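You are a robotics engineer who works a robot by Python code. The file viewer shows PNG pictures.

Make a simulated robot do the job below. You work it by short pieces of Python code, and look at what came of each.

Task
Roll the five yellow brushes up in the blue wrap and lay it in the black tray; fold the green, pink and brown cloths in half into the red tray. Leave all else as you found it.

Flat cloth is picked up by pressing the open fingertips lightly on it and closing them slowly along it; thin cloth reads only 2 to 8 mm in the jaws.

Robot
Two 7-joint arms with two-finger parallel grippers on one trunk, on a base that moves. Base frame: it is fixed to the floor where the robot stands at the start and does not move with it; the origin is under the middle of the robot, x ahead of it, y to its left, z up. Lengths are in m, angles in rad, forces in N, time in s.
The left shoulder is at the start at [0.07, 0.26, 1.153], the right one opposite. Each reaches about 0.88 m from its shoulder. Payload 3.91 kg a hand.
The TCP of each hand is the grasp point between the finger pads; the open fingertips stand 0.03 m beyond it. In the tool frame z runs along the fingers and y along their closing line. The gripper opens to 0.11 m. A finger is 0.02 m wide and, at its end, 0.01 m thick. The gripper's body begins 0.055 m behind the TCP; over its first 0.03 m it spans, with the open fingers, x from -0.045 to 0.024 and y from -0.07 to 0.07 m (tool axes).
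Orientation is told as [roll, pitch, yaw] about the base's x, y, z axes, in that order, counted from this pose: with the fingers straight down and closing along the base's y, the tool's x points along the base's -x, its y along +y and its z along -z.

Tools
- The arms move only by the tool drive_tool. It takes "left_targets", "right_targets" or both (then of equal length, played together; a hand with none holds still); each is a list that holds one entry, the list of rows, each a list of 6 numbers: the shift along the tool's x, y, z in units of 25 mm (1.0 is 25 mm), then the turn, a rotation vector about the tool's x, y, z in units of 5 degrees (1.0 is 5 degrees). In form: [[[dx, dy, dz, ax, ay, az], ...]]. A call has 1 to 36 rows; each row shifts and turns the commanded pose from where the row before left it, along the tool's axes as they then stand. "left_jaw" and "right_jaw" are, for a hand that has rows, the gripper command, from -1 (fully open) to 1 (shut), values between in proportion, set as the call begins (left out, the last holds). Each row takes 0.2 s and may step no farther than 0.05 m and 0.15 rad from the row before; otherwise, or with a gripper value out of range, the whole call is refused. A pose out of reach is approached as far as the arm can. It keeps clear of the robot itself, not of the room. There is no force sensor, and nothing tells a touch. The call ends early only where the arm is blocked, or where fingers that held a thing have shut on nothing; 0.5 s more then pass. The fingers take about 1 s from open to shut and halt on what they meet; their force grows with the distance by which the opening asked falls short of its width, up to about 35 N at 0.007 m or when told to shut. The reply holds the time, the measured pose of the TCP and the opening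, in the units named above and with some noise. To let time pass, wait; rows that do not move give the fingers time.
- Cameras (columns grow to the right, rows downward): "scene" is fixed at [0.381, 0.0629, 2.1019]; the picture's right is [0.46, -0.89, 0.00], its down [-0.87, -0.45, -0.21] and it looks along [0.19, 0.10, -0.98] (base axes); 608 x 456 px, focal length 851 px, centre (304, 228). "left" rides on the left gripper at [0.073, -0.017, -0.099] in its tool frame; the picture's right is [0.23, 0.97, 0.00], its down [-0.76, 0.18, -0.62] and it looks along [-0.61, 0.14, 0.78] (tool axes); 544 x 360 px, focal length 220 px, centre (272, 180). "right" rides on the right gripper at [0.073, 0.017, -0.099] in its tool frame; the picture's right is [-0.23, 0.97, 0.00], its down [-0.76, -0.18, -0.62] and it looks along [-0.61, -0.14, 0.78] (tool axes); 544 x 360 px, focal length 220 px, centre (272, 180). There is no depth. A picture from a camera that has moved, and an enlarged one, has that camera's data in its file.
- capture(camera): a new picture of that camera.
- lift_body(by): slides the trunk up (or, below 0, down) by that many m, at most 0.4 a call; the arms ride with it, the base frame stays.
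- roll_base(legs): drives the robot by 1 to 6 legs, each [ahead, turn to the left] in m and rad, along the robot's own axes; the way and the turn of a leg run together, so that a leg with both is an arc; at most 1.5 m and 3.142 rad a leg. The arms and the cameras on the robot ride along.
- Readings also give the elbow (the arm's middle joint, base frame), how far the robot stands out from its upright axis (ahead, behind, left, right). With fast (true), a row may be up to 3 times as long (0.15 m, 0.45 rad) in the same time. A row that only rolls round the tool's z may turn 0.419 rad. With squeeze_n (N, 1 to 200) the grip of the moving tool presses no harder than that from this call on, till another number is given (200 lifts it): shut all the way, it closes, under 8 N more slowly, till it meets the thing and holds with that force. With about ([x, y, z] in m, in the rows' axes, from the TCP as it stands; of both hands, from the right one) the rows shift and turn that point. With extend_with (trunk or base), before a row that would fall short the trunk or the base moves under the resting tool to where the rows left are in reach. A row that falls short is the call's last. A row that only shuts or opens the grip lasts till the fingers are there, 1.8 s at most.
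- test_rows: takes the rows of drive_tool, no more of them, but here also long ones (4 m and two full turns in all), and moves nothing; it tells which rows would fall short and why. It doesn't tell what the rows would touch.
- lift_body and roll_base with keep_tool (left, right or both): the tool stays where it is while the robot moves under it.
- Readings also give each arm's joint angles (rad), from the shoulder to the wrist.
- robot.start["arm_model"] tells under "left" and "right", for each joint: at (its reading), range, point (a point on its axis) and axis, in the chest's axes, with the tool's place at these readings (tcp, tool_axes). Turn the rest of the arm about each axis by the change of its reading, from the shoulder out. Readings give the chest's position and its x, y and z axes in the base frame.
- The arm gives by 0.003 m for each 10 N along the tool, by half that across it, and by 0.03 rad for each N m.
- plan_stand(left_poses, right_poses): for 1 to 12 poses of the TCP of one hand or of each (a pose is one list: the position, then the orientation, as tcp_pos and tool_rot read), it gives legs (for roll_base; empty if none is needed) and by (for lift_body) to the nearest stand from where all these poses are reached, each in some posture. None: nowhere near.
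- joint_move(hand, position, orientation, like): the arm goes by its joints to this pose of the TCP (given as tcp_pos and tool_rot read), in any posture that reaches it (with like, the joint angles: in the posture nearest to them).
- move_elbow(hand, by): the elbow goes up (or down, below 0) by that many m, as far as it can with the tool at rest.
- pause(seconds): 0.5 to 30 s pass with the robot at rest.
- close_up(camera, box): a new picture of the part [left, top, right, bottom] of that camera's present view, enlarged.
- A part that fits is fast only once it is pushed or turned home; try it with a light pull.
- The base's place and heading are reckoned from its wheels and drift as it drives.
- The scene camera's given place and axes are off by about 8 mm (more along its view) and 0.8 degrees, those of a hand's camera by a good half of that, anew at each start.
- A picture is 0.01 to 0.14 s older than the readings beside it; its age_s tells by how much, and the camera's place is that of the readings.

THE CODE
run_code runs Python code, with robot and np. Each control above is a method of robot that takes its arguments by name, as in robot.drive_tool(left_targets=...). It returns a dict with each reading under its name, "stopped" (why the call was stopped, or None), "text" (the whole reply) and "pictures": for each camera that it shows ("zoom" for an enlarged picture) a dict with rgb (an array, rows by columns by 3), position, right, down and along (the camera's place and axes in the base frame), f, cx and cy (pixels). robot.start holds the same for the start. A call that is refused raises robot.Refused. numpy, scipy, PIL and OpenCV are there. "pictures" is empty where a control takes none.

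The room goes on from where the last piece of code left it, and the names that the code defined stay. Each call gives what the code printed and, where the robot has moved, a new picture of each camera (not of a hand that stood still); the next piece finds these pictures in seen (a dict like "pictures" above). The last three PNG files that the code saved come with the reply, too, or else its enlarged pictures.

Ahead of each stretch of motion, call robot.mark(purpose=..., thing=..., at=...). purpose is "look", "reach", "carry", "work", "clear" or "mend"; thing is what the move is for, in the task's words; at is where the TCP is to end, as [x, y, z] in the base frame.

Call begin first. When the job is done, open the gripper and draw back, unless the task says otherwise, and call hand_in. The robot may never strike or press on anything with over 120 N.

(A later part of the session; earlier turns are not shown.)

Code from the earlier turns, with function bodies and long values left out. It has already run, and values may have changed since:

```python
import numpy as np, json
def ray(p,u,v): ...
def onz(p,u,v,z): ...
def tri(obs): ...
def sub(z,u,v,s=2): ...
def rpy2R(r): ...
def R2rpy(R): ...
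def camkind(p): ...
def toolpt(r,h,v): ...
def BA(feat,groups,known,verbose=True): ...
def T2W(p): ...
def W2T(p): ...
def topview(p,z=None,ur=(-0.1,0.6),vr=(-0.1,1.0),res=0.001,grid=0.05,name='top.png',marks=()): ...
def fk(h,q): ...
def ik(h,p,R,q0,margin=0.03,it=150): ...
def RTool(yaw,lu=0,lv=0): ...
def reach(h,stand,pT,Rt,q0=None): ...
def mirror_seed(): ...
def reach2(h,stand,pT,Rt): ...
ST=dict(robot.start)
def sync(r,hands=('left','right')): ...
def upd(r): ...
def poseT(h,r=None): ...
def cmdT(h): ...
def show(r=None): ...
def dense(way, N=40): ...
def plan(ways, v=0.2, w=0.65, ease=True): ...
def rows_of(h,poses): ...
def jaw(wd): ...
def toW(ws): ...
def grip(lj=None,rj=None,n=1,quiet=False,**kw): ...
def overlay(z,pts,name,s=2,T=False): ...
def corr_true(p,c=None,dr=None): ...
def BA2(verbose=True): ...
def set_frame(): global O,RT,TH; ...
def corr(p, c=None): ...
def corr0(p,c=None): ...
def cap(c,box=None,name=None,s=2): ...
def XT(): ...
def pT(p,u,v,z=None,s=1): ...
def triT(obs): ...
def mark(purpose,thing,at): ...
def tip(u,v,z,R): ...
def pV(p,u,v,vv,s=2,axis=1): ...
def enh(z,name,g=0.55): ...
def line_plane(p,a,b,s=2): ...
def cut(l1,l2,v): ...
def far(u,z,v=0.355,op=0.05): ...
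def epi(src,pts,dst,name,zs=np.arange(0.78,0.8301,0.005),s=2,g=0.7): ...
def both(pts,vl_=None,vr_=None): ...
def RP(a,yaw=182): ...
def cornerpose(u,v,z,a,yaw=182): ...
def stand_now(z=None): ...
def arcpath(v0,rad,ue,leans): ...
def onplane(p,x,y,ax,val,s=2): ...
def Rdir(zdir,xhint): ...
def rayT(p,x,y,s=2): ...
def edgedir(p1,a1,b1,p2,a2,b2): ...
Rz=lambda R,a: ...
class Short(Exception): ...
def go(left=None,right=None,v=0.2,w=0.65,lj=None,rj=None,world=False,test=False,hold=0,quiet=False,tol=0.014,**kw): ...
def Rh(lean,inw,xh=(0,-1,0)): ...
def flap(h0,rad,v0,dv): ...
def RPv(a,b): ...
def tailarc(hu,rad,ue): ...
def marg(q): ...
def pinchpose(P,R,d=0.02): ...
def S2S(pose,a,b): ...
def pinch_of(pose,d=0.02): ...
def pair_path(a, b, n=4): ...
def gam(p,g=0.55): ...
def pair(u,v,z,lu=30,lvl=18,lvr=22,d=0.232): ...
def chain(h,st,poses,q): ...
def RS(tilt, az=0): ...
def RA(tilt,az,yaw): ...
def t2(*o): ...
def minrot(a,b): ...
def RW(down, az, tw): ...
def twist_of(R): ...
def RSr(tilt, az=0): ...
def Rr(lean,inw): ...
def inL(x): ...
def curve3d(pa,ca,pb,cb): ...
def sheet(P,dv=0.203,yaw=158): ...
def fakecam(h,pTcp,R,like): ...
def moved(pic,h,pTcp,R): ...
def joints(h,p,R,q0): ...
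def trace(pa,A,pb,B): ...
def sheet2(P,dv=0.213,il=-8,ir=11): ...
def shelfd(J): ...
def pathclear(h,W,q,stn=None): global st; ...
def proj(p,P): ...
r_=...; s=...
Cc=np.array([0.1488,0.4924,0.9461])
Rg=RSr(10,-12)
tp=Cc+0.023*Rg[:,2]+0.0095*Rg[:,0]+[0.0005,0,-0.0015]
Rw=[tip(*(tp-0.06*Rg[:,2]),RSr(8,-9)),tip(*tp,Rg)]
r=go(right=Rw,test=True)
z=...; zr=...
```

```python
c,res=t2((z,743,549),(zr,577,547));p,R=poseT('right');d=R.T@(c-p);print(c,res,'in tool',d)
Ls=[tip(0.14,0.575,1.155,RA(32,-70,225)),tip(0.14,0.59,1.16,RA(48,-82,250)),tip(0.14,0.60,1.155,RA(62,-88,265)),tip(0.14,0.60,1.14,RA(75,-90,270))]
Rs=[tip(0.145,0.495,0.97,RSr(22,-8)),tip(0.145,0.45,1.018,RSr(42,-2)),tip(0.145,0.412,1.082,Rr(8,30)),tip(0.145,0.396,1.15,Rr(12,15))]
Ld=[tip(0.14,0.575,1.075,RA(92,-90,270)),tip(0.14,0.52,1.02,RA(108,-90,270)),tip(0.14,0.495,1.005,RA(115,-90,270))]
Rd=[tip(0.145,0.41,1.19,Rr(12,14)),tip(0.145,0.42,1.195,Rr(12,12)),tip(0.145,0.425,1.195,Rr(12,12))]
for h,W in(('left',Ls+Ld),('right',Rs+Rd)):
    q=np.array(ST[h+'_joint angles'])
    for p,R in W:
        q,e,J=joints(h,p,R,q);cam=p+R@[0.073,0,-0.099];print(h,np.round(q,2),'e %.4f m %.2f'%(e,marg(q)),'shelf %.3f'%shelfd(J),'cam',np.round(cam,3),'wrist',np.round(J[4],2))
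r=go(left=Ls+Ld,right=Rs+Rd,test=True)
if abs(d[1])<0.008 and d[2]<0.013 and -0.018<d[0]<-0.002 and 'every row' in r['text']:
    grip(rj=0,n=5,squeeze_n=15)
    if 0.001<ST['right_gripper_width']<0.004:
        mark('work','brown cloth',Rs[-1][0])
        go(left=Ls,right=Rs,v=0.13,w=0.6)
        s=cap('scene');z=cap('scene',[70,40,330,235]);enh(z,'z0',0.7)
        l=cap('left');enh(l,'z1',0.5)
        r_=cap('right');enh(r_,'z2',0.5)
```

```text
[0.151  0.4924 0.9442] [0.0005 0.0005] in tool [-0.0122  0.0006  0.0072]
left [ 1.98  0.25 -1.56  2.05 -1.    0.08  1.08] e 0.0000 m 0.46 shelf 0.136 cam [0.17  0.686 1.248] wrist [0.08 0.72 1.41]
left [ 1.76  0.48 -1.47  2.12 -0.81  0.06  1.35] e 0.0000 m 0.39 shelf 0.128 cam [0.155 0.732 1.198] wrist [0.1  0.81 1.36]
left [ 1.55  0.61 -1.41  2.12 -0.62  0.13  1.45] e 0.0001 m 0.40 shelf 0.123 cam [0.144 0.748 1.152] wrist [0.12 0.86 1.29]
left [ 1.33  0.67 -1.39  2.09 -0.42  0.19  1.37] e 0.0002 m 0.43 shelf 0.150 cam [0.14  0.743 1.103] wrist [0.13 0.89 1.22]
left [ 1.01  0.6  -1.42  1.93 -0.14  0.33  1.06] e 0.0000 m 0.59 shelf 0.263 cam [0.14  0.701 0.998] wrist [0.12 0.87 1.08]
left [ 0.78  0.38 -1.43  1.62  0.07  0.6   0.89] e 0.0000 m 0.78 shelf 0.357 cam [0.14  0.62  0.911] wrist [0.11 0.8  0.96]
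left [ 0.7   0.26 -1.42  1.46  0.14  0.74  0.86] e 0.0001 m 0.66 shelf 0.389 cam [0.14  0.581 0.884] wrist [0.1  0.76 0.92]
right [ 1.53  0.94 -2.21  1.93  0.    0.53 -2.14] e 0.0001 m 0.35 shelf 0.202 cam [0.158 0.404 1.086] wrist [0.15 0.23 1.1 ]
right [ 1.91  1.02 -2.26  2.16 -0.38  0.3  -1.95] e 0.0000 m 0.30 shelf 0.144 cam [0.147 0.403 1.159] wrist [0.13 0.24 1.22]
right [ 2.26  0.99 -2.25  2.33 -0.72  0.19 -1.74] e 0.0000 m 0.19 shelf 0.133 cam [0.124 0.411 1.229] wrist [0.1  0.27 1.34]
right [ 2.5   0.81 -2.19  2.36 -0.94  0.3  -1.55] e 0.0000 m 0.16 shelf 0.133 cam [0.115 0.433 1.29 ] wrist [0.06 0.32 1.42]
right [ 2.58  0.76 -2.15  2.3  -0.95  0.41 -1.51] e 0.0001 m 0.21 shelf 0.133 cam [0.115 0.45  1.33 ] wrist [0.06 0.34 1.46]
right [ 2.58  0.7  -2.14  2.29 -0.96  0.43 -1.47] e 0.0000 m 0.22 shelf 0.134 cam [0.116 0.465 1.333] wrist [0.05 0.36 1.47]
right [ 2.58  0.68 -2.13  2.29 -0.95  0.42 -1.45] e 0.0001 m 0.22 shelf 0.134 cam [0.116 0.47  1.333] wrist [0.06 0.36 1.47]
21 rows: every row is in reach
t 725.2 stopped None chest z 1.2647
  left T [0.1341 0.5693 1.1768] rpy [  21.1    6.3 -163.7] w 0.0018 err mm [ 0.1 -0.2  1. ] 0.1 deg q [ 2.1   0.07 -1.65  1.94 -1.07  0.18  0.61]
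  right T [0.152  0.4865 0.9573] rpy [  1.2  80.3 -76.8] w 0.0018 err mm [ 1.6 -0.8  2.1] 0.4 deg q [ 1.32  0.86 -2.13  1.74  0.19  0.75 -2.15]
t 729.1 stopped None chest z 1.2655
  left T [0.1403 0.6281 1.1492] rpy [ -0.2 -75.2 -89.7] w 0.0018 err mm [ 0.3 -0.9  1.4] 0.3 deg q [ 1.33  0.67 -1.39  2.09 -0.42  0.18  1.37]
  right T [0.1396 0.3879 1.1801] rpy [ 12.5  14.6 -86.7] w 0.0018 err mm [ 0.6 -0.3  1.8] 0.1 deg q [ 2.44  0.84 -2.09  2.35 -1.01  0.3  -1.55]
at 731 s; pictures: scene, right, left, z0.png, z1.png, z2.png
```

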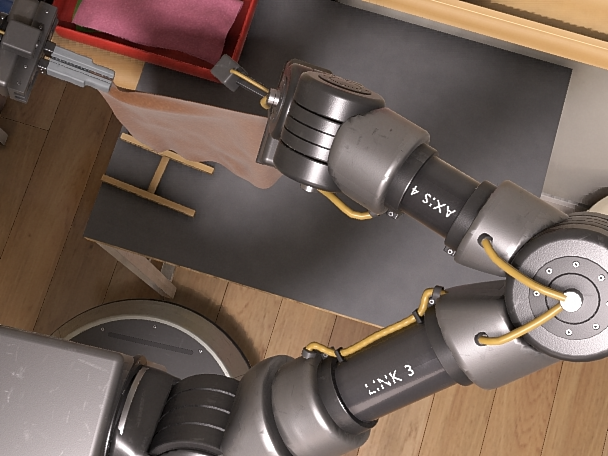

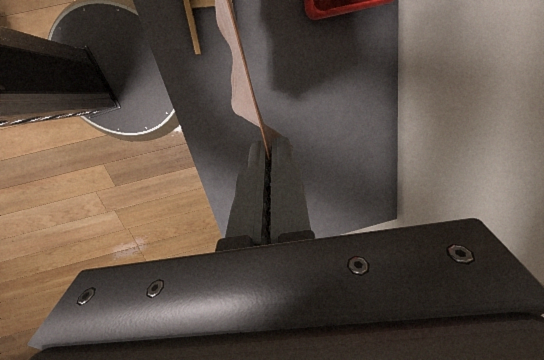

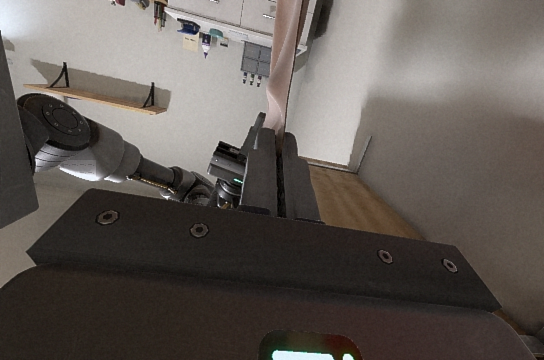

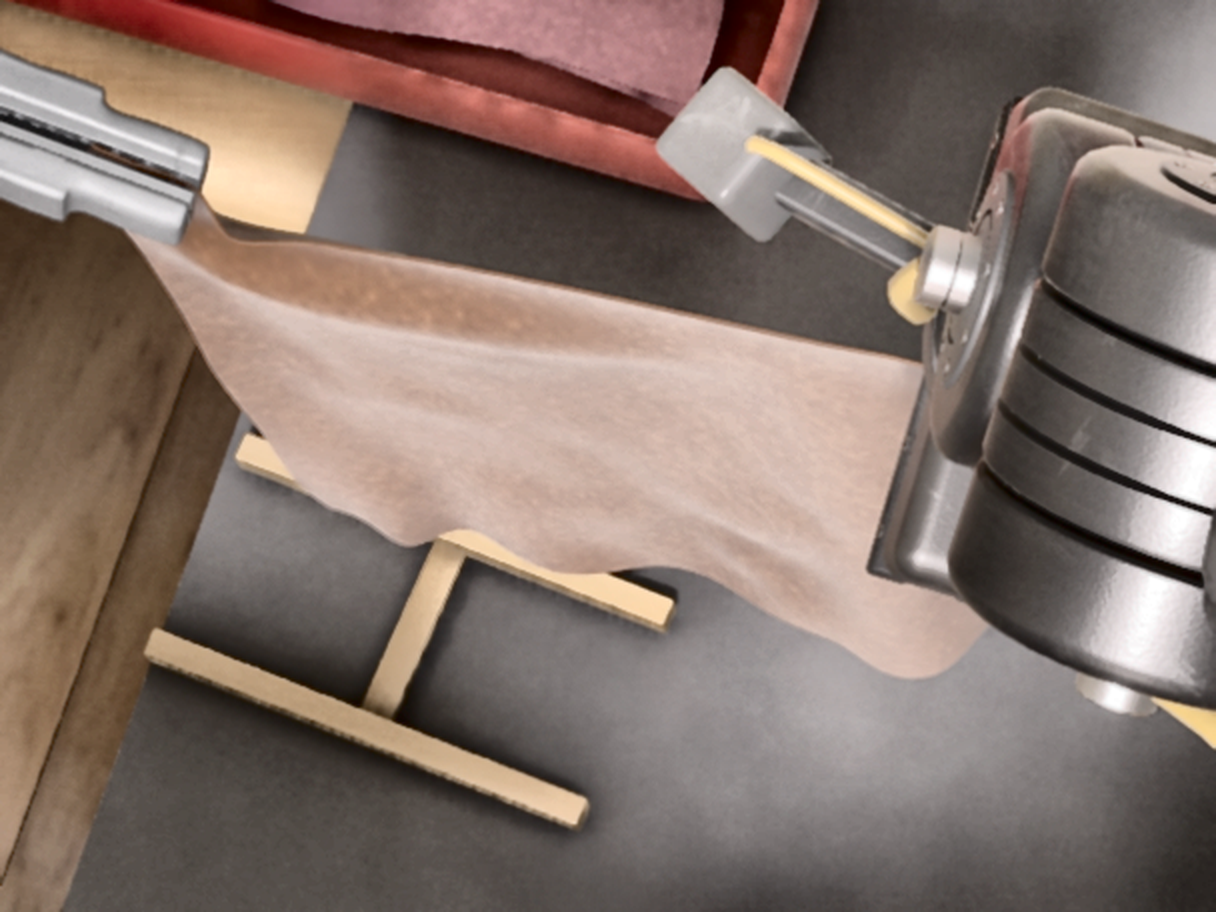

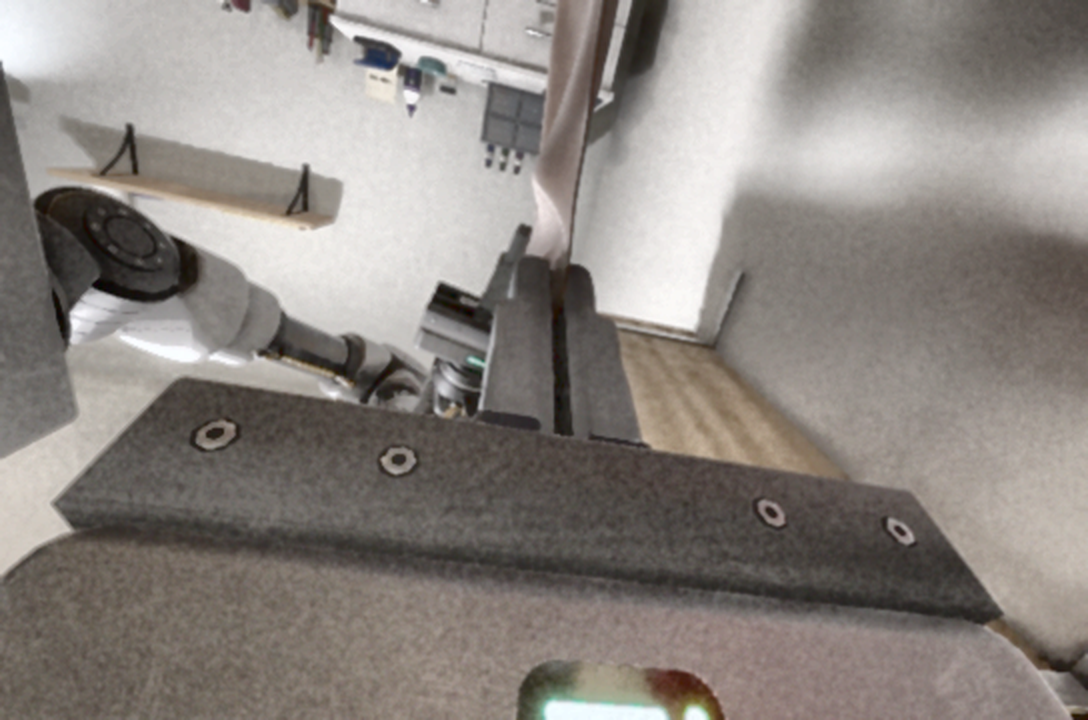

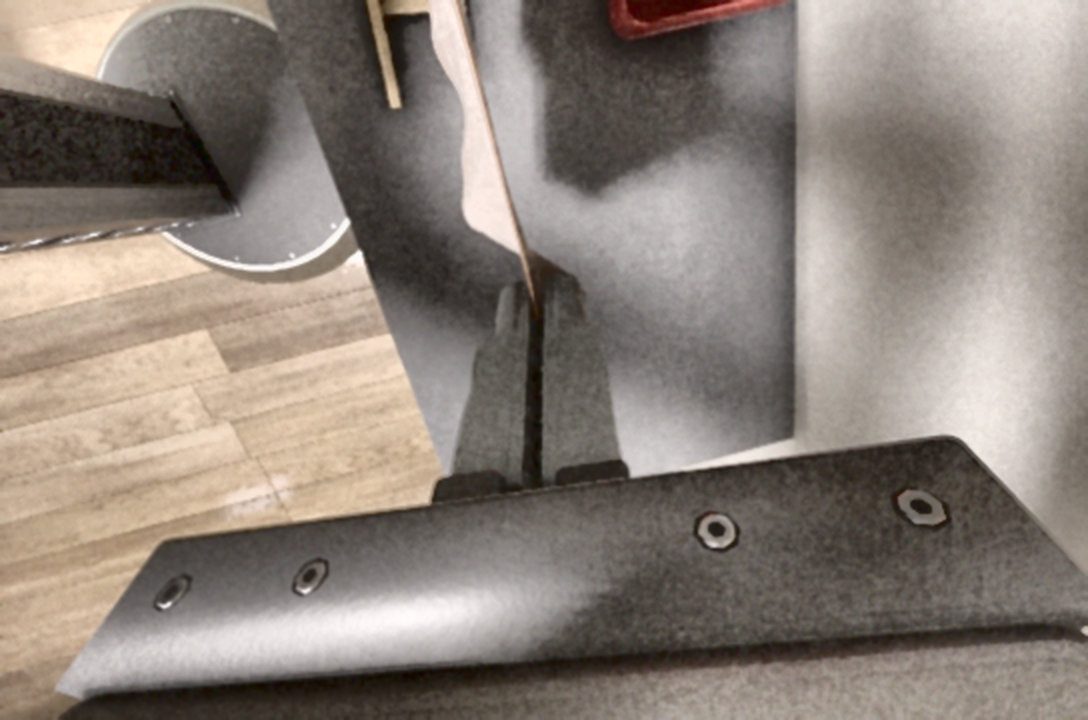

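```python
def RV(lam,m,beta):
    la,m_,b=np.radians([lam,m,beta]);t=np.array([0,-1.,0]);d=np.array([np.sin(la),0,-np.cos(la)]);n=np.array([np.cos(la),0,np.sin(la)])
    z1=np.cos(m_)*t+np.sin(m_)*d;x1=-np.sin(m_)*t+np.cos(m_)*d
    zz=np.cos(b)*z1+np.sin(b)*n
    return np.column_stack([x1,np.cross(zz,x1),zz])
def handpts(p,R,h='left'):
    sg=-1 if h=='left' else 1
    L=[[x,y,z_] for x in(-0.045,0.024) for y in(-0.07,0,0.07) for z_ in(-0.055,-0.085,-0.11)]
    L+=[[0.073+a,sg*0.017+b,-0.099+c] for a in(-0.025,0.03) for b in(-0.022,0.022) for c in(-0.035,0.012)]
    return p+np.array(L)@R.T
def clear(Pt):
    wall=0.497-Pt[:,0].max()
    def box(u0,u1,v0,v1,zt): 
        return np.min(np.sqrt(np.maximum(0,np.maximum(u0-Pt[:,0],Pt[:,0]-u1))**2+np.maximum(0,np.maximum(v0-Pt[:,1],Pt[:,1]-v1))**2+np.maximum(0,Pt[:,2]-zt)**2))
    return wall,box(0.302,0.493,0.534,0.845,0.82),box(0.258,0.384,0.855,1.19,0.835)
st=stand_now()
PV=[(0.195,1.085,15,25,15),(0.262,1.045,28,25,22),(0.285,1.015,32,25,25),(0.32,0.986,35,25,28),(0.37,0.968,38,25,30),(0.435,0.96,40,25,32),(0.457,0.942,40,25,32),(0.45,0.912,42,28,22),(0.412,0.878,52,30,-8),(0.368,0.842,68,20,-38),(0.343,0.818,82,8,-52)]
q=np.array(ST['left_joint angles'])
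for u,z_,la,m,b in PV:
    p,R=tip(u,0.788,z_,RV(la,m,b));q,e,J=joints('left',p,R,q)
    print((u,z_),np.round(q,2),'e %.3f'%e,'clear',np.round(clear(handpts(p,R)),3),'elbow',np.round(J[3],2),'wrist',np.round(J[4],2),np.round(J[5],2))
```

```text
(0.195, 1.085) [ 1.24  1.1  -1.42  2.09 -0.34  0.2   0.89] e 0.000 clear [0.263 0.262 0.214] elbow [-0.09  1.2   1.2 ] wrist [0.08 1.04 1.19] [0.12 0.98 1.16]
(0.262, 1.045) [ 1.06  0.99 -1.44  1.9  -0.05  0.16  0.55] e 0.000 clear [0.216 0.179 0.132] elbow [-0.07  1.18  1.15] wrist [0.1  1.03 1.1 ] [0.15 0.97 1.08]
(0.285, 1.015) [ 0.97  0.92 -1.44  1.78  0.08  0.2   0.43] e 0.000 clear [0.201 0.137 0.089] elbow [-0.06  1.16  1.12] wrist [0.11 1.02 1.05] [0.16 0.97 1.04]
(0.32, 0.986) [ 0.91  0.81 -1.44  1.59  0.18  0.29  0.36] e 0.000 clear [0.173 0.095 0.053] elbow [-0.05  1.14  1.1 ] wrist [0.13 1.01 1.01] [0.19 0.96 0.99]
(0.37, 0.968) [ 0.9   0.67 -1.41  1.32  0.24  0.42  0.34] e 0.000 clear [0.128 0.075 0.029] elbow [-0.02  1.1   1.07] wrist [0.17 1.   0.98] [0.23 0.96 0.96]
(0.435, 0.96) [ 0.94  0.48 -1.37  0.93  0.25  0.62  0.36] e 0.000 clear [0.067 0.066 0.015] elbow [0.02 1.04 1.06] wrist [0.22 0.98 0.96] [0.29 0.96 0.95]
(0.457, 0.942) [ 0.95  0.35 -1.35  0.66  0.25  0.77  0.37] e 0.000 clear [0.045 0.048 0.009] elbow [0.04 0.99 1.06] wrist [0.24 0.97 0.94] [0.32 0.96 0.93]
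(0.45, 0.912) [ 1.    0.33 -1.47  0.57  0.17  0.84  0.33] e 0.000 clear [0.041 0.03  0.011] elbow [0.05 0.99 1.07] wrist [0.25 0.98 0.95] [0.32 0.97 0.93]
(0.412, 0.878) [ 1.19  0.34 -1.86  0.58 -0.03  0.93  0.24] e 0.000 clear [0.047 0.046 0.014] elbow [0.07 0.99 1.12] wrist [0.28 0.99 1.01] [0.34 0.98 0.97]
(0.368, 0.842) [ 1.3   0.23 -2.25  0.51 -0.08  1.09  0.04] e 0.000 clear [0.039 0.059 0.01 ] elbow [0.1  0.96 1.15] wrist [0.3  0.96 1.04] [0.36 0.95 0.99]
(0.343, 0.818) [ 1.41  0.22 -2.47  0.74 -0.03  0.9  -0.16] e 0.000 clear [0.048 0.055 0.005] elbow [0.1  0.96 1.18] wrist [0.29 0.94 1.04] [0.35 0.92 0.99]
at 731 s; pictures: none, as the robot has not moved
```

```python
Ld=[tip(0.14,0.555,1.07,RA(92,-90,270)),tip(0.14,0.48,1.012,RA(106,-90,270)),tip(0.14,0.428,0.997,RA(115,-90,270))]
Rd=[tip(0.145,0.388,1.18,Rr(12,14)),tip(0.145,0.378,1.183,Rr(12,12)),tip(0.145,0.375,1.183,Rr(12,10))]
for h,W in(('left',Ld),('right',Rd)):
    q=np.array(ST[h+'_joint angles'])
    for p,R in W:
        q,e,J=joints(h,p,R,q);cam=p+R@[0.073,0,-0.099];print(h,np.round(q,2),'e %.4f m %.2f'%(e,marg(q)),'cam',np.round(cam,3),'wrist',np.round(J[4],2),np.round(J[5],2))
r=go(left=Ld,right=Rd,test=True)
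if 'every row' in r['text']:
    mark('mend','brown cloth corner',Ld[-1][0])
    go(left=Ld,right=Rd,v=0.11,w=0.5)
    s=cap('scene');z=cap('scene',[150,70,350,235]);enh(z,'z0',0.7)
    l=cap('left');enh(l,'z1',0.5)
    r_=cap('right');enh(r_,'z2',0.5)
```

```text
left [ 1.    0.55 -1.43  1.9  -0.13  0.3   1.05] e 0.0000 m 0.61 cam [0.14  0.681 0.993] wrist [0.12 0.85 1.07] [0.14 0.77 1.06]
left [ 0.79  0.29 -1.45  1.56  0.05  0.54  0.87] e 0.0000 m 0.69 cam [0.14  0.584 0.906] wrist [0.11 0.76 0.96] [0.14 0.69 0.95]
left [ 0.7   0.09 -1.44  1.3   0.14  0.73  0.83] e 0.0000 m 0.49 cam [0.14  0.514 0.876] wrist [0.1  0.69 0.91] [0.14 0.63 0.9 ]
right [ 2.51  0.84 -2.08  2.32 -1.05  0.4  -1.57] e 0.0000 m 0.20 cam [0.115 0.428 1.32 ] wrist [0.06 0.32 1.45] [0.1  0.33 1.39]
right [ 2.53  0.84 -2.09  2.31 -1.08  0.41 -1.58] e 0.0003 m 0.20 cam [0.116 0.423 1.321] wrist [0.06 0.32 1.46] [0.1  0.33 1.39]
right [ 2.54  0.81 -2.09  2.31 -1.1   0.41 -1.57] e 0.0002 m 0.20 cam [0.116 0.424 1.32 ] wrist [0.05 0.32 1.46] [0.1  0.34 1.39]
8 rows: every row is in reach
t 734.0 stopped None chest z 1.2644
  left T [0.1392 0.4542 0.9882] rpy [179.6 -64.3  90.5] w 0.0018 err mm [-0.8 -1.   3.9] 0.7 deg q [ 0.69  0.09 -1.42  1.31  0.12  0.74  0.81]
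  right T [0.1394 0.3694 1.2121] rpy [ 12.4   9.8 -87.8] w 0.0018 err mm [ 0.6 -0.4  0.2] 0.2 deg q [ 2.54  0.82 -2.08  2.31 -1.11  0.42 -1.58]
at 736 s; pictures: scene, right, left, z0.png, z1.png, z2.png
```

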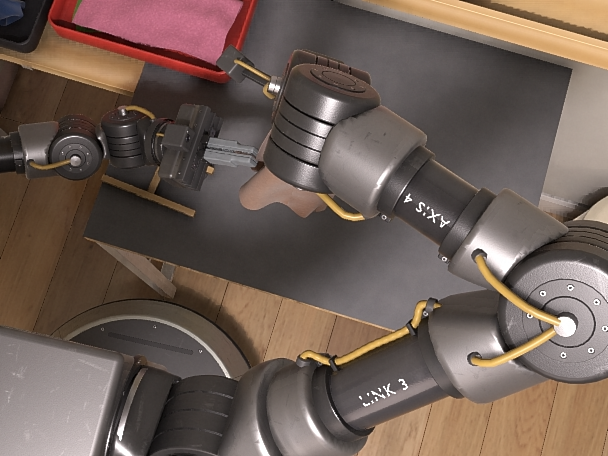

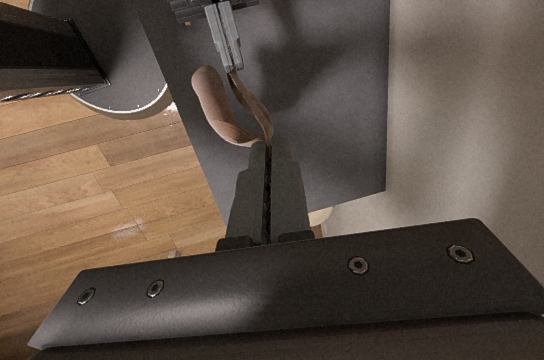

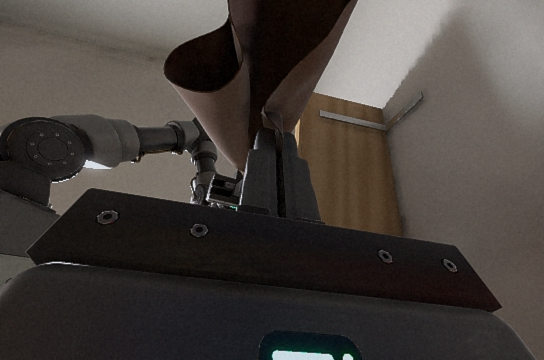

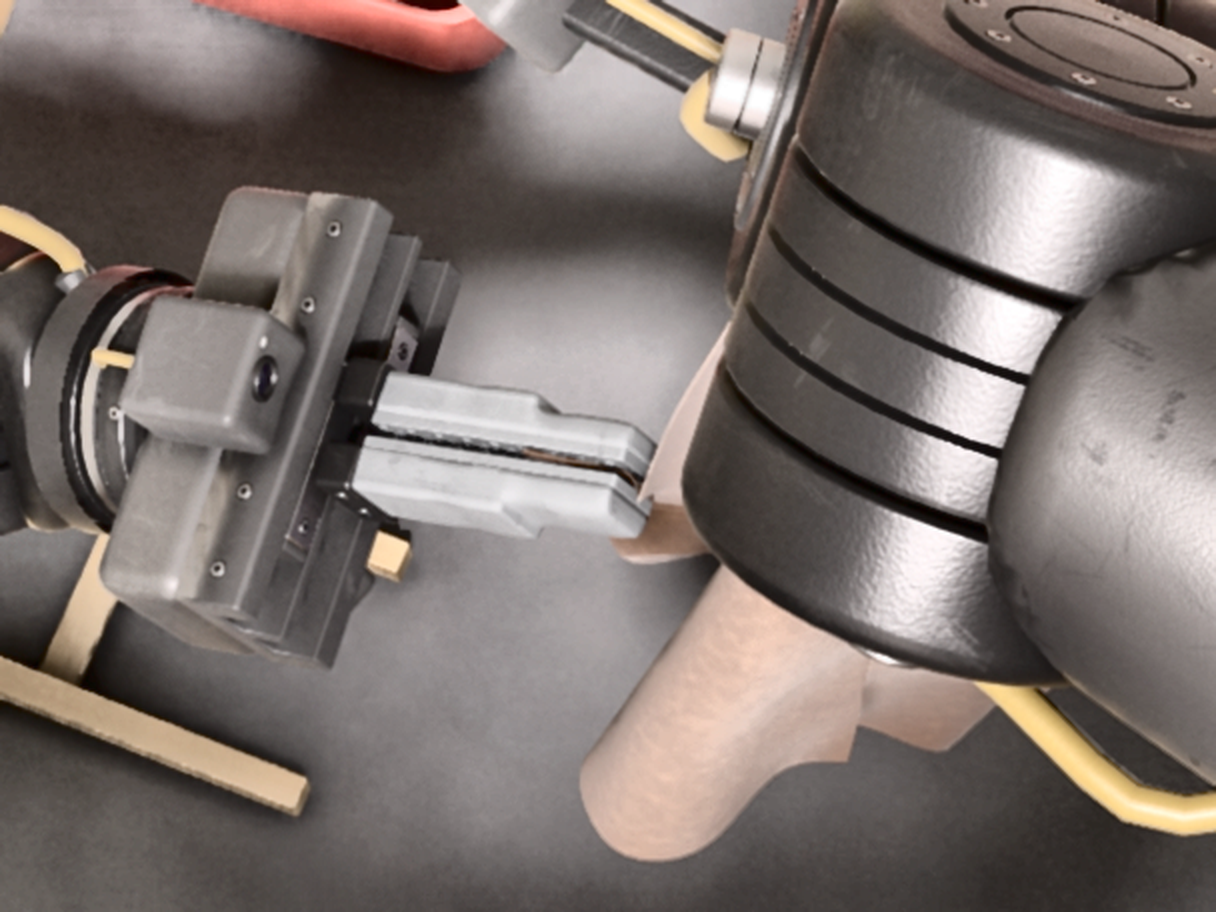

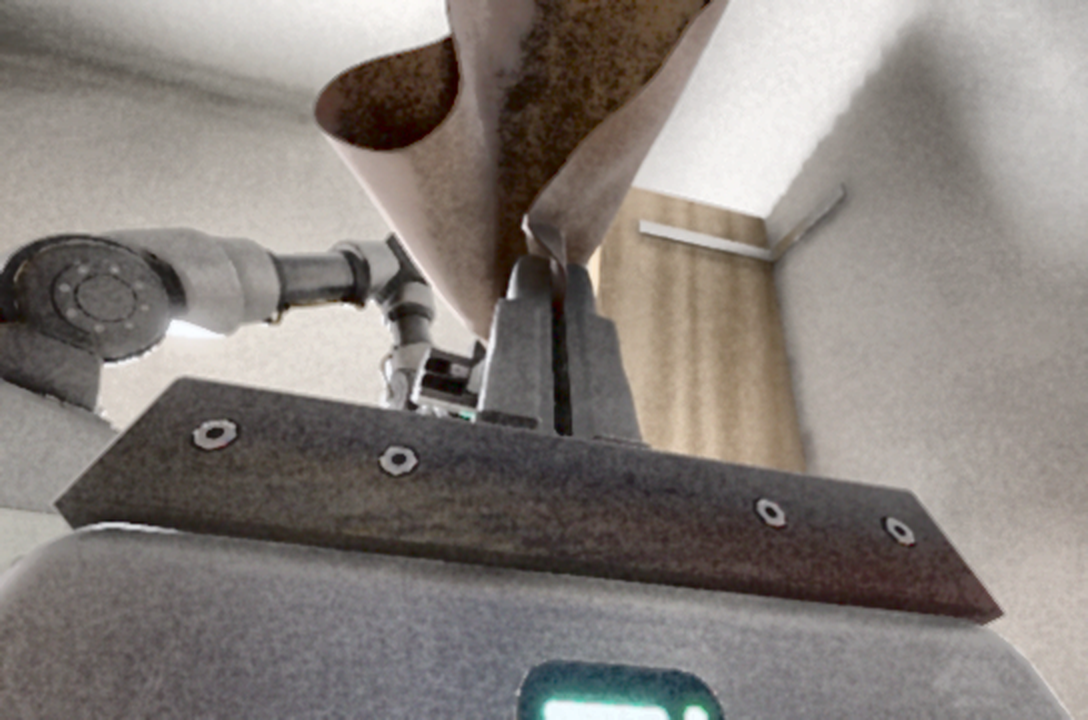

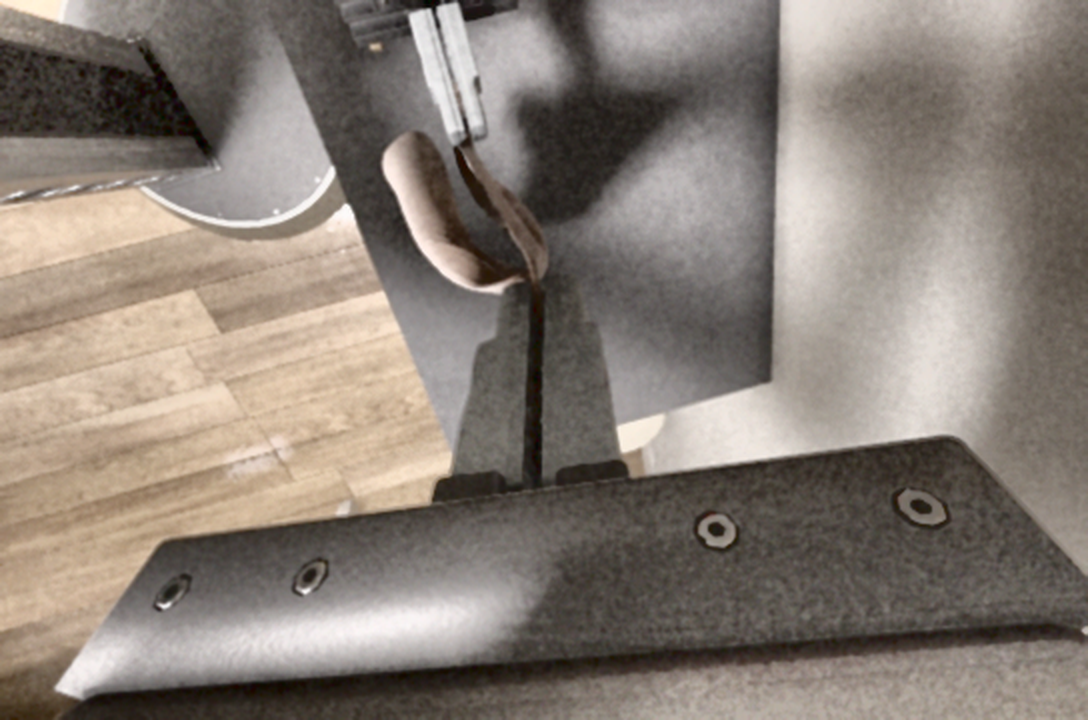

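```python
mark('mend','brown cloth corner',tip(0.14,0.49,0.985,RA(92,-90,270))[0])
go(left=[tip(0.14,0.428,1.008,RA(115,-90,270))],v=0.06,quiet=True)
grip(lj=0.034,n=3,quiet=True)
go(left=[tip(0.14,0.46,0.995,RA(106,-90,270)),tip(0.14,0.495,0.985,RA(92,-90,270))],v=0.08,w=0.45)
robot.pause(seconds=2.0)
s=cap('scene');z=cap('scene',[170,90,350,235]);enh(z,'z0',0.7)
l=cap('left');zl=cap('left',[150,0,400,210]);enh(zl,'z1',0.45)
r_=cap('right');zr=cap('right',[170,10,330,170]);enh(zr,'z2',0.5)
```

```text
t 740.4 stopped None chest z 1.2649
  left T [0.1409 0.5245 0.9852] rpy [-177.8  -87.9   87.7] w 0.0338 err mm [ 0.9 -0.5  1.2] 0.1 deg q [ 0.9   0.36 -1.51  1.66 -0.08  0.35  0.9 ]
  right T [0.1393 0.3689 1.2138] rpy [ 12.4  10.  -87.8] w 0.0018 err mm [ 0.5 -0.9  1.9] 0.3 deg q [ 2.54  0.82 -2.08  2.31 -1.11  0.42 -1.58]
at 745 s; pictures: scene, left, z0.png, z1.png, z2.png
```

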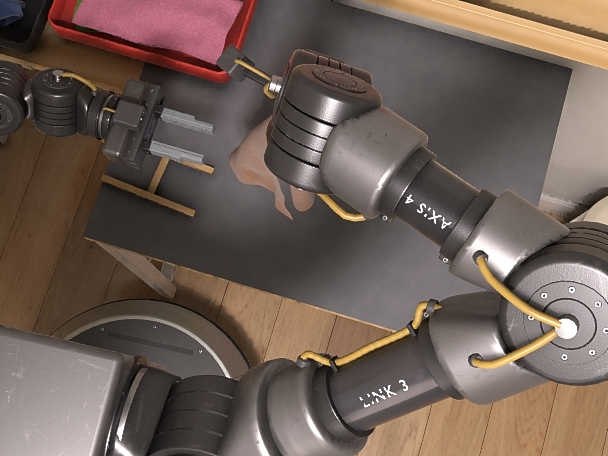

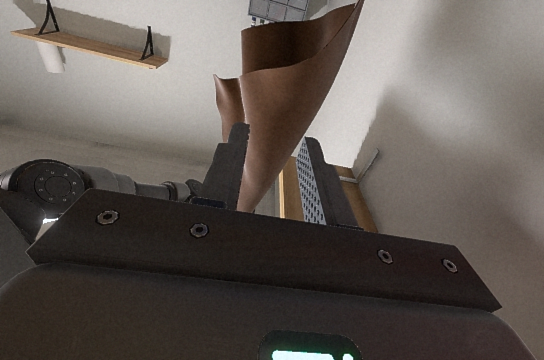

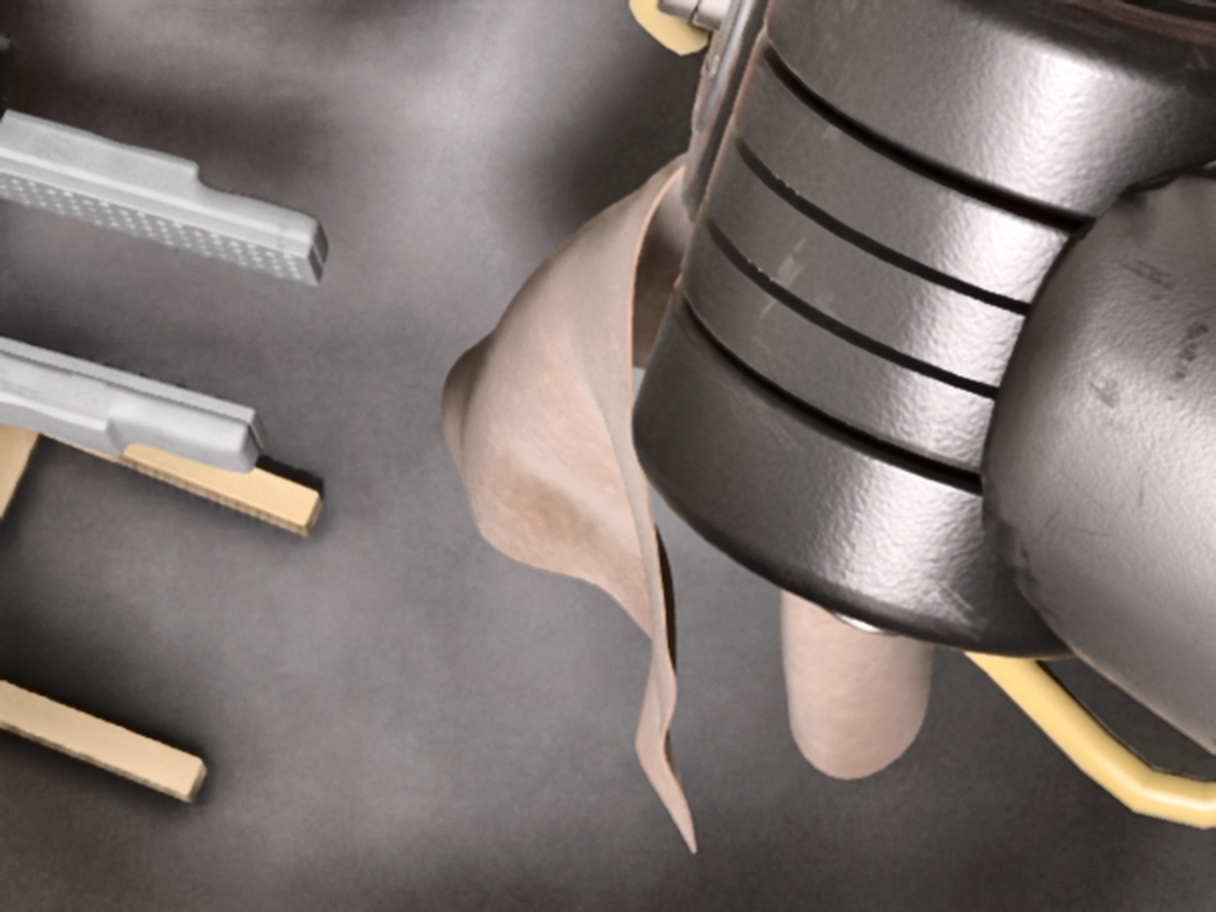

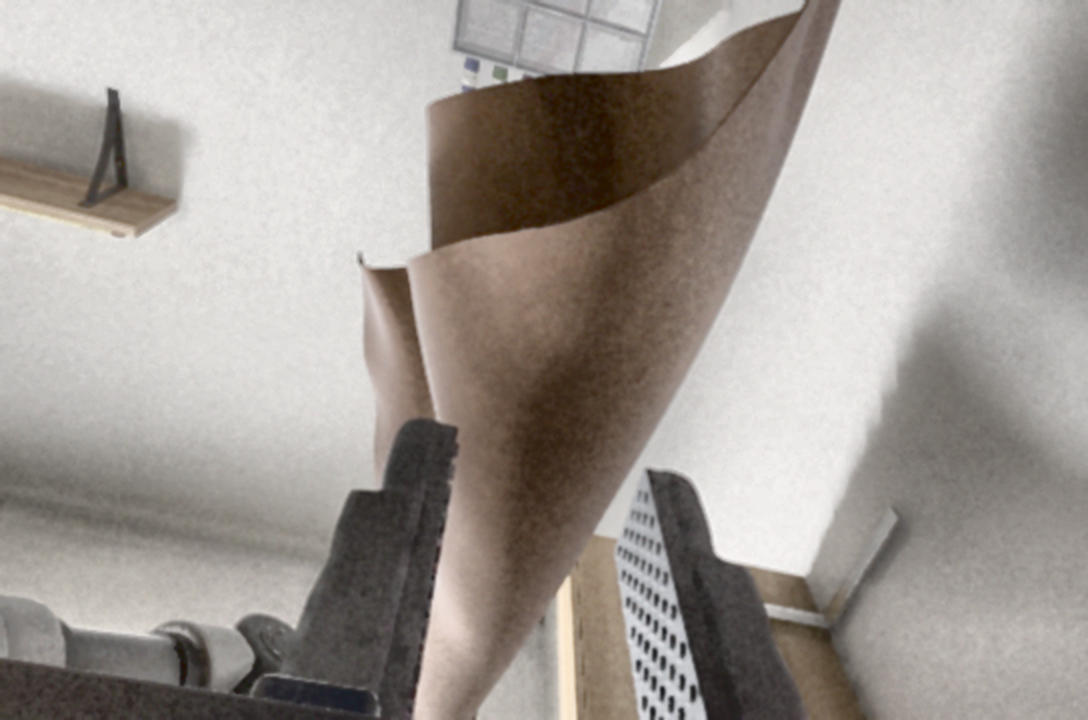

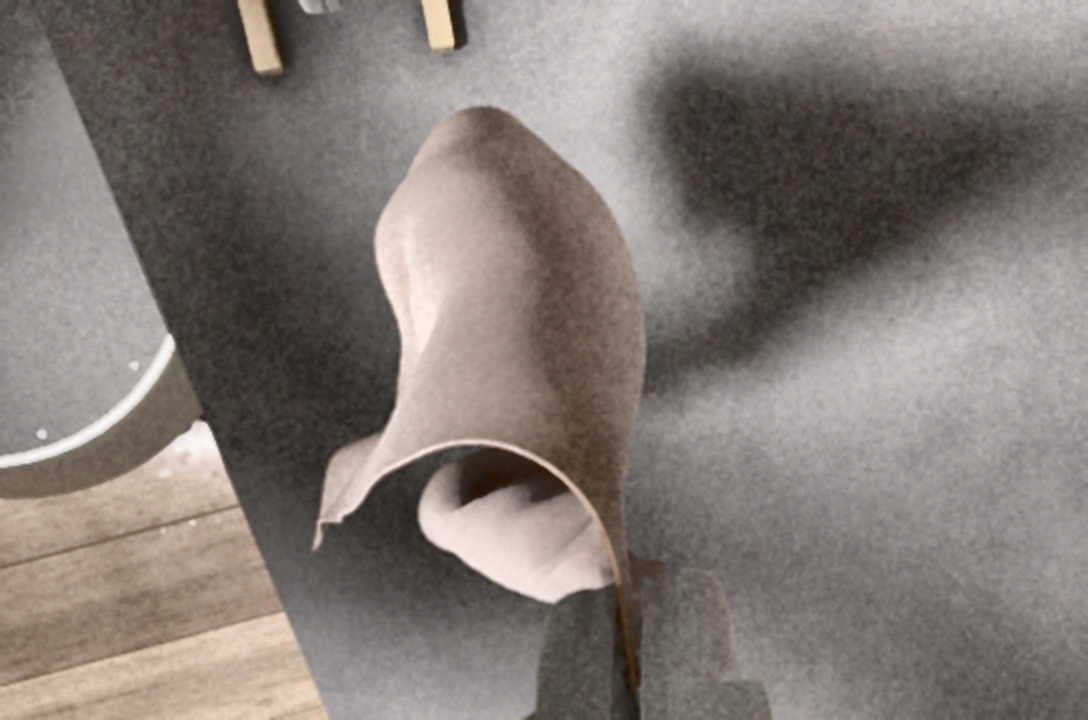

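```python
print(t2((z,695,853),(zl,360,254),(zr,314,549)),t2((z,695,853),(zl,360,254)))
print('low edge');trace(z,[(665,800),(638,750),(650,650),(595,585),(485,540)],zl,[(360,254),(365,266),(408,267),(415,256),(500,235),(600,210),(700,145)]);
```

```text
(array([0.0697, 0.3681, 0.9933]), array([0.0116, 0.0127, 0.0071])) (array([0.073 , 0.3753, 0.9878]), array([0.0108, 0.0108]))
low edge
(665, 800) res 0.0068 [360. 254.] [0.0787 0.3855 0.9852]
(638, 750) res 0.0029 [360. 254.] [0.084  0.3948 0.9829]
(650, 650) res 0.0000 [421. 254.] [0.104  0.3996 0.9782]
(595, 585) res 0.0000 [470. 242.] [0.1169 0.4165 0.9676]
(485, 540) res 0.0002 [488. 238.] [0.1216 0.4439 0.9586]
at 745 s; pictures: none, as the robot has not moved
```

```python
def RSd(tilt,az=0): return RS(tilt,az)@np.diag([-1.,-1,1])
Rw=[tip(0.136,0.375,1.183,RA(12,45,215)),tip(0.13,0.375,1.183,RA(10,52,155))]
Lw=[tip(0.136,0.505,0.988,RSd(2,6)),tip(0.132,0.51,0.99,RSd(5,14))]
r=go(left=Lw,right=Rw,test=True)
if 'every row' in r['text']:
    mark('reach','brown cloth corner',Lw[-1][0])
    go(left=Lw,right=Rw,v=0.1,w=0.55)
    robot.pause(seconds=4.0)
    s=cap('scene');z=cap('scene',[170,70,350,215]);enh(z,'z0',0.7)
    l=cap('left');zl=cap('left',[150,0,400,210]);enh(zl,'z1',0.45)
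    r_=cap('right');zr=cap('right',[170,10,370,200]);enh(zr,'z2',0.5)
```

```text
17 rows: every row is in reach
t 750.1 stopped None chest z 1.2648
  left T [0.1249 0.5385 0.994 ] rpy [  0.3 -85.1 -76.4] w 0.0338 err mm [ 0.2 -0.5  1.4] 0.1 deg q [ 0.86  0.44 -1.51  1.94 -0.01 -0.11  0.88]
  right T [0.1267 0.3697 1.2147] rpy [ -9.6   2.3 154.9] w 0.0018 err mm [-0.1 -1.1  2.2] 0.2 deg q [ 2.53  0.78 -2.08  2.28 -1.15  0.53  0.44]
at 755 s; pictures: scene, right, left, z0.png, z1.png, z2.png
```

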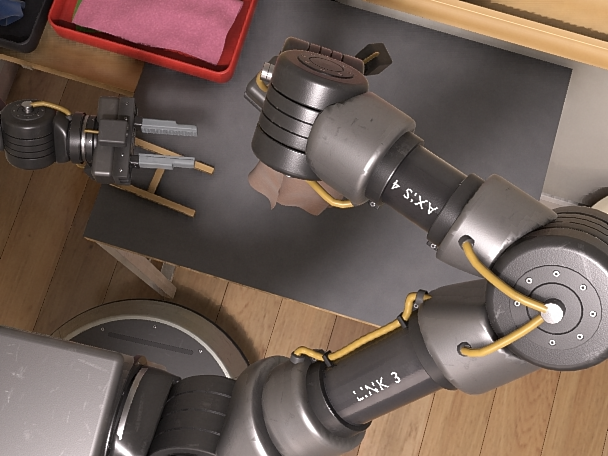

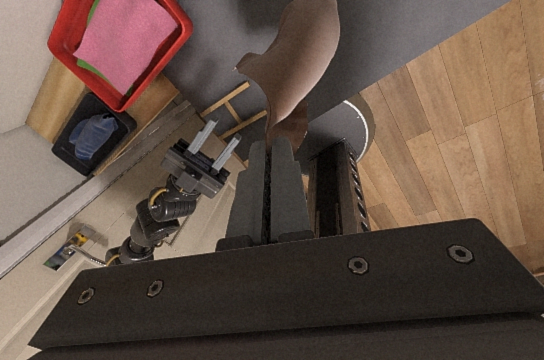

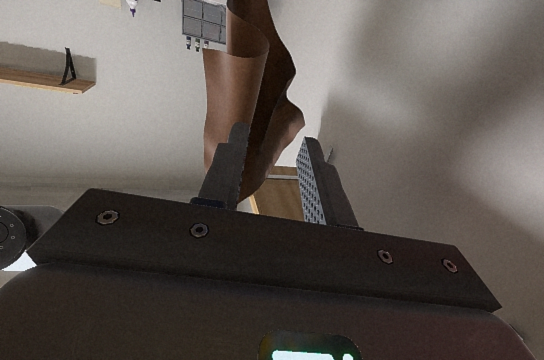

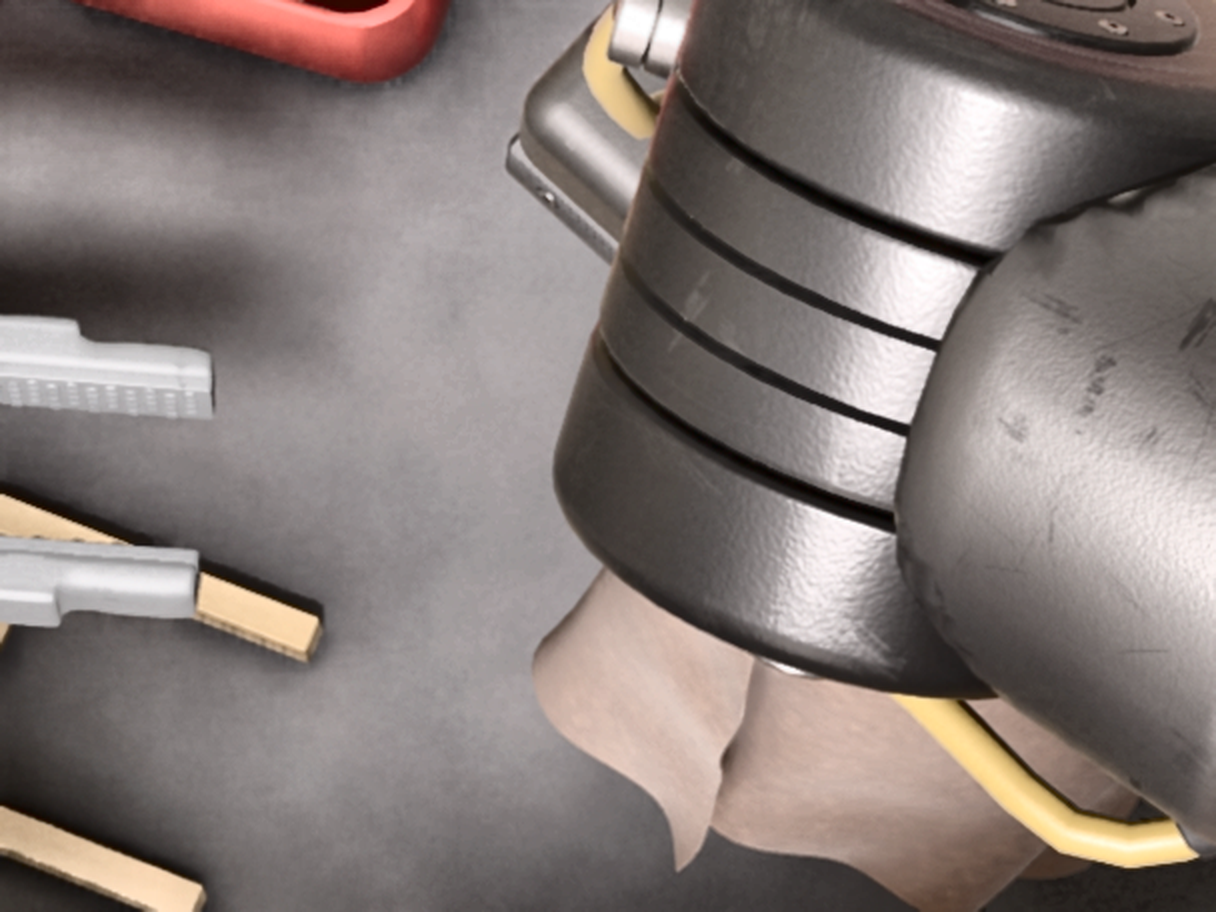

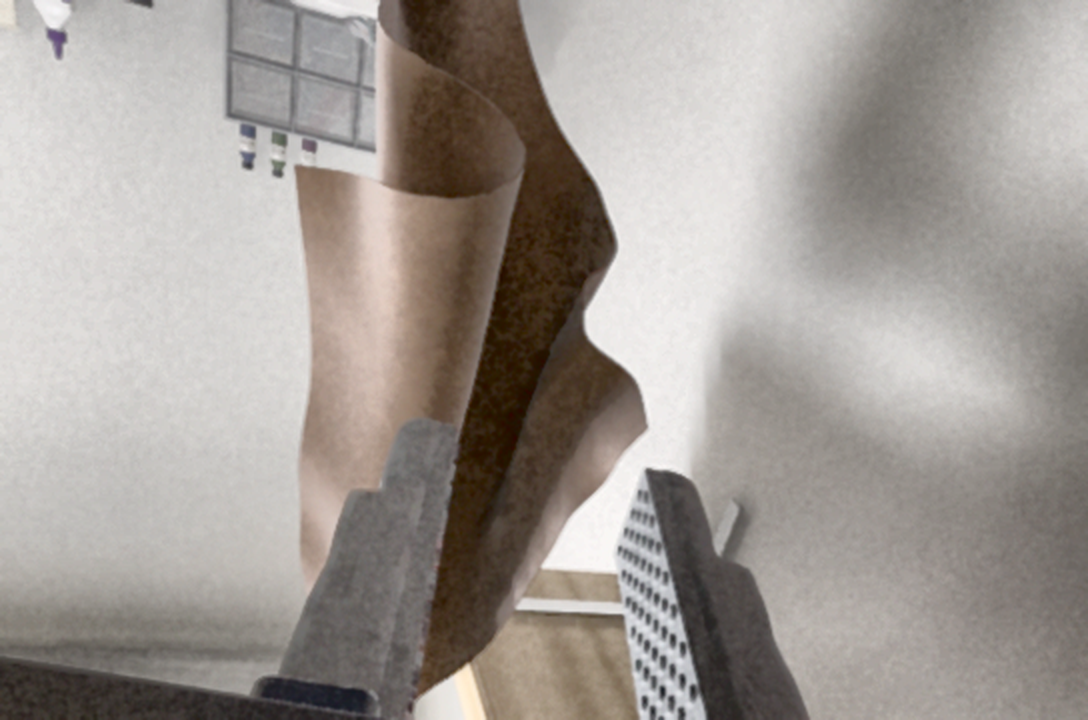

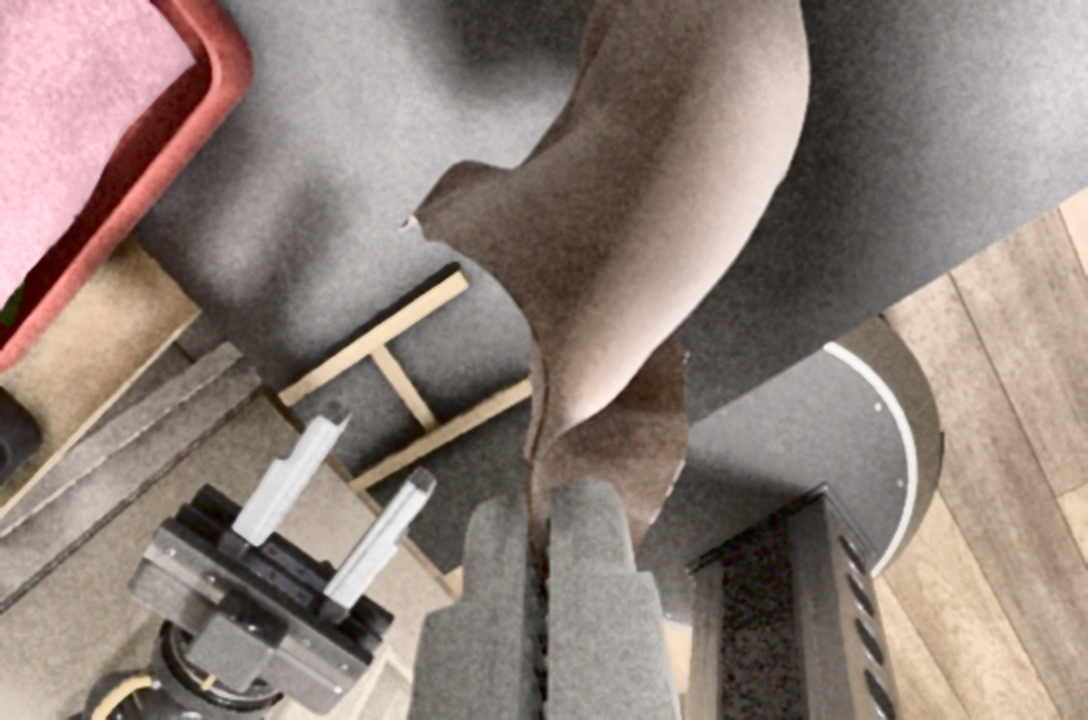

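```python
zl2=cap('left',[260,60,340,190]);enh(zl2,'z1',0.45)
zr2=cap('right',[220,35,290,115]);enh(zr2,'z2',0.5)
print('A',t2((zl,648,428),(zr,402,228)),'C',t2((z,680,870),(zl,296,166)))
print('top edge');trace(zl,[(610,470),(575,510),(545,555),(515,610)],zr,[(402,228),(415,220),(428,238),(470,257),(510,290),(532,330),(548,390)]);
print('low edge');trace(zl,[(642,395),(630,372),(605,350),(585,325),(612,255)],zr,[(402,228),(415,213),(440,178),(465,160),(515,168),(570,100),(590,10)]);
```

```text
A (array([0.1882, 0.4387, 1.0008]), array([0.0004, 0.0004])) C (array([0.088 , 0.3889, 0.9592]), array([0.0018, 0.0018]))
top edge
(610, 470) res 0.0001 [416. 221.] [0.1864 0.4254 1.0205]
(575, 510) res 0.0001 [424. 233.] [0.1818 0.4179 1.0395]
(545, 555) res 0.0002 [428. 238.] [0.1796 0.4082 1.0635]
(515, 610) res 0.0001 [431. 239.] [0.1788 0.3942 1.0979]
low edge
(642, 395) res 0.0001 [436. 183.] [0.1916 0.4208 0.9964]
(630, 372) res 0.0001 [465. 160.] [0.191  0.4092 0.9931]
(605, 350) res 0.0000 [497. 165.] [0.1833 0.4023 0.9893]
(585, 325) res 0.0000 [542. 134.] [0.1813 0.3847 0.9865]
(612, 255) res 0.0000 [539. 139.] [0.1813 0.3922 0.9629]
at 755 s; pictures: z1.png, z2.png
```

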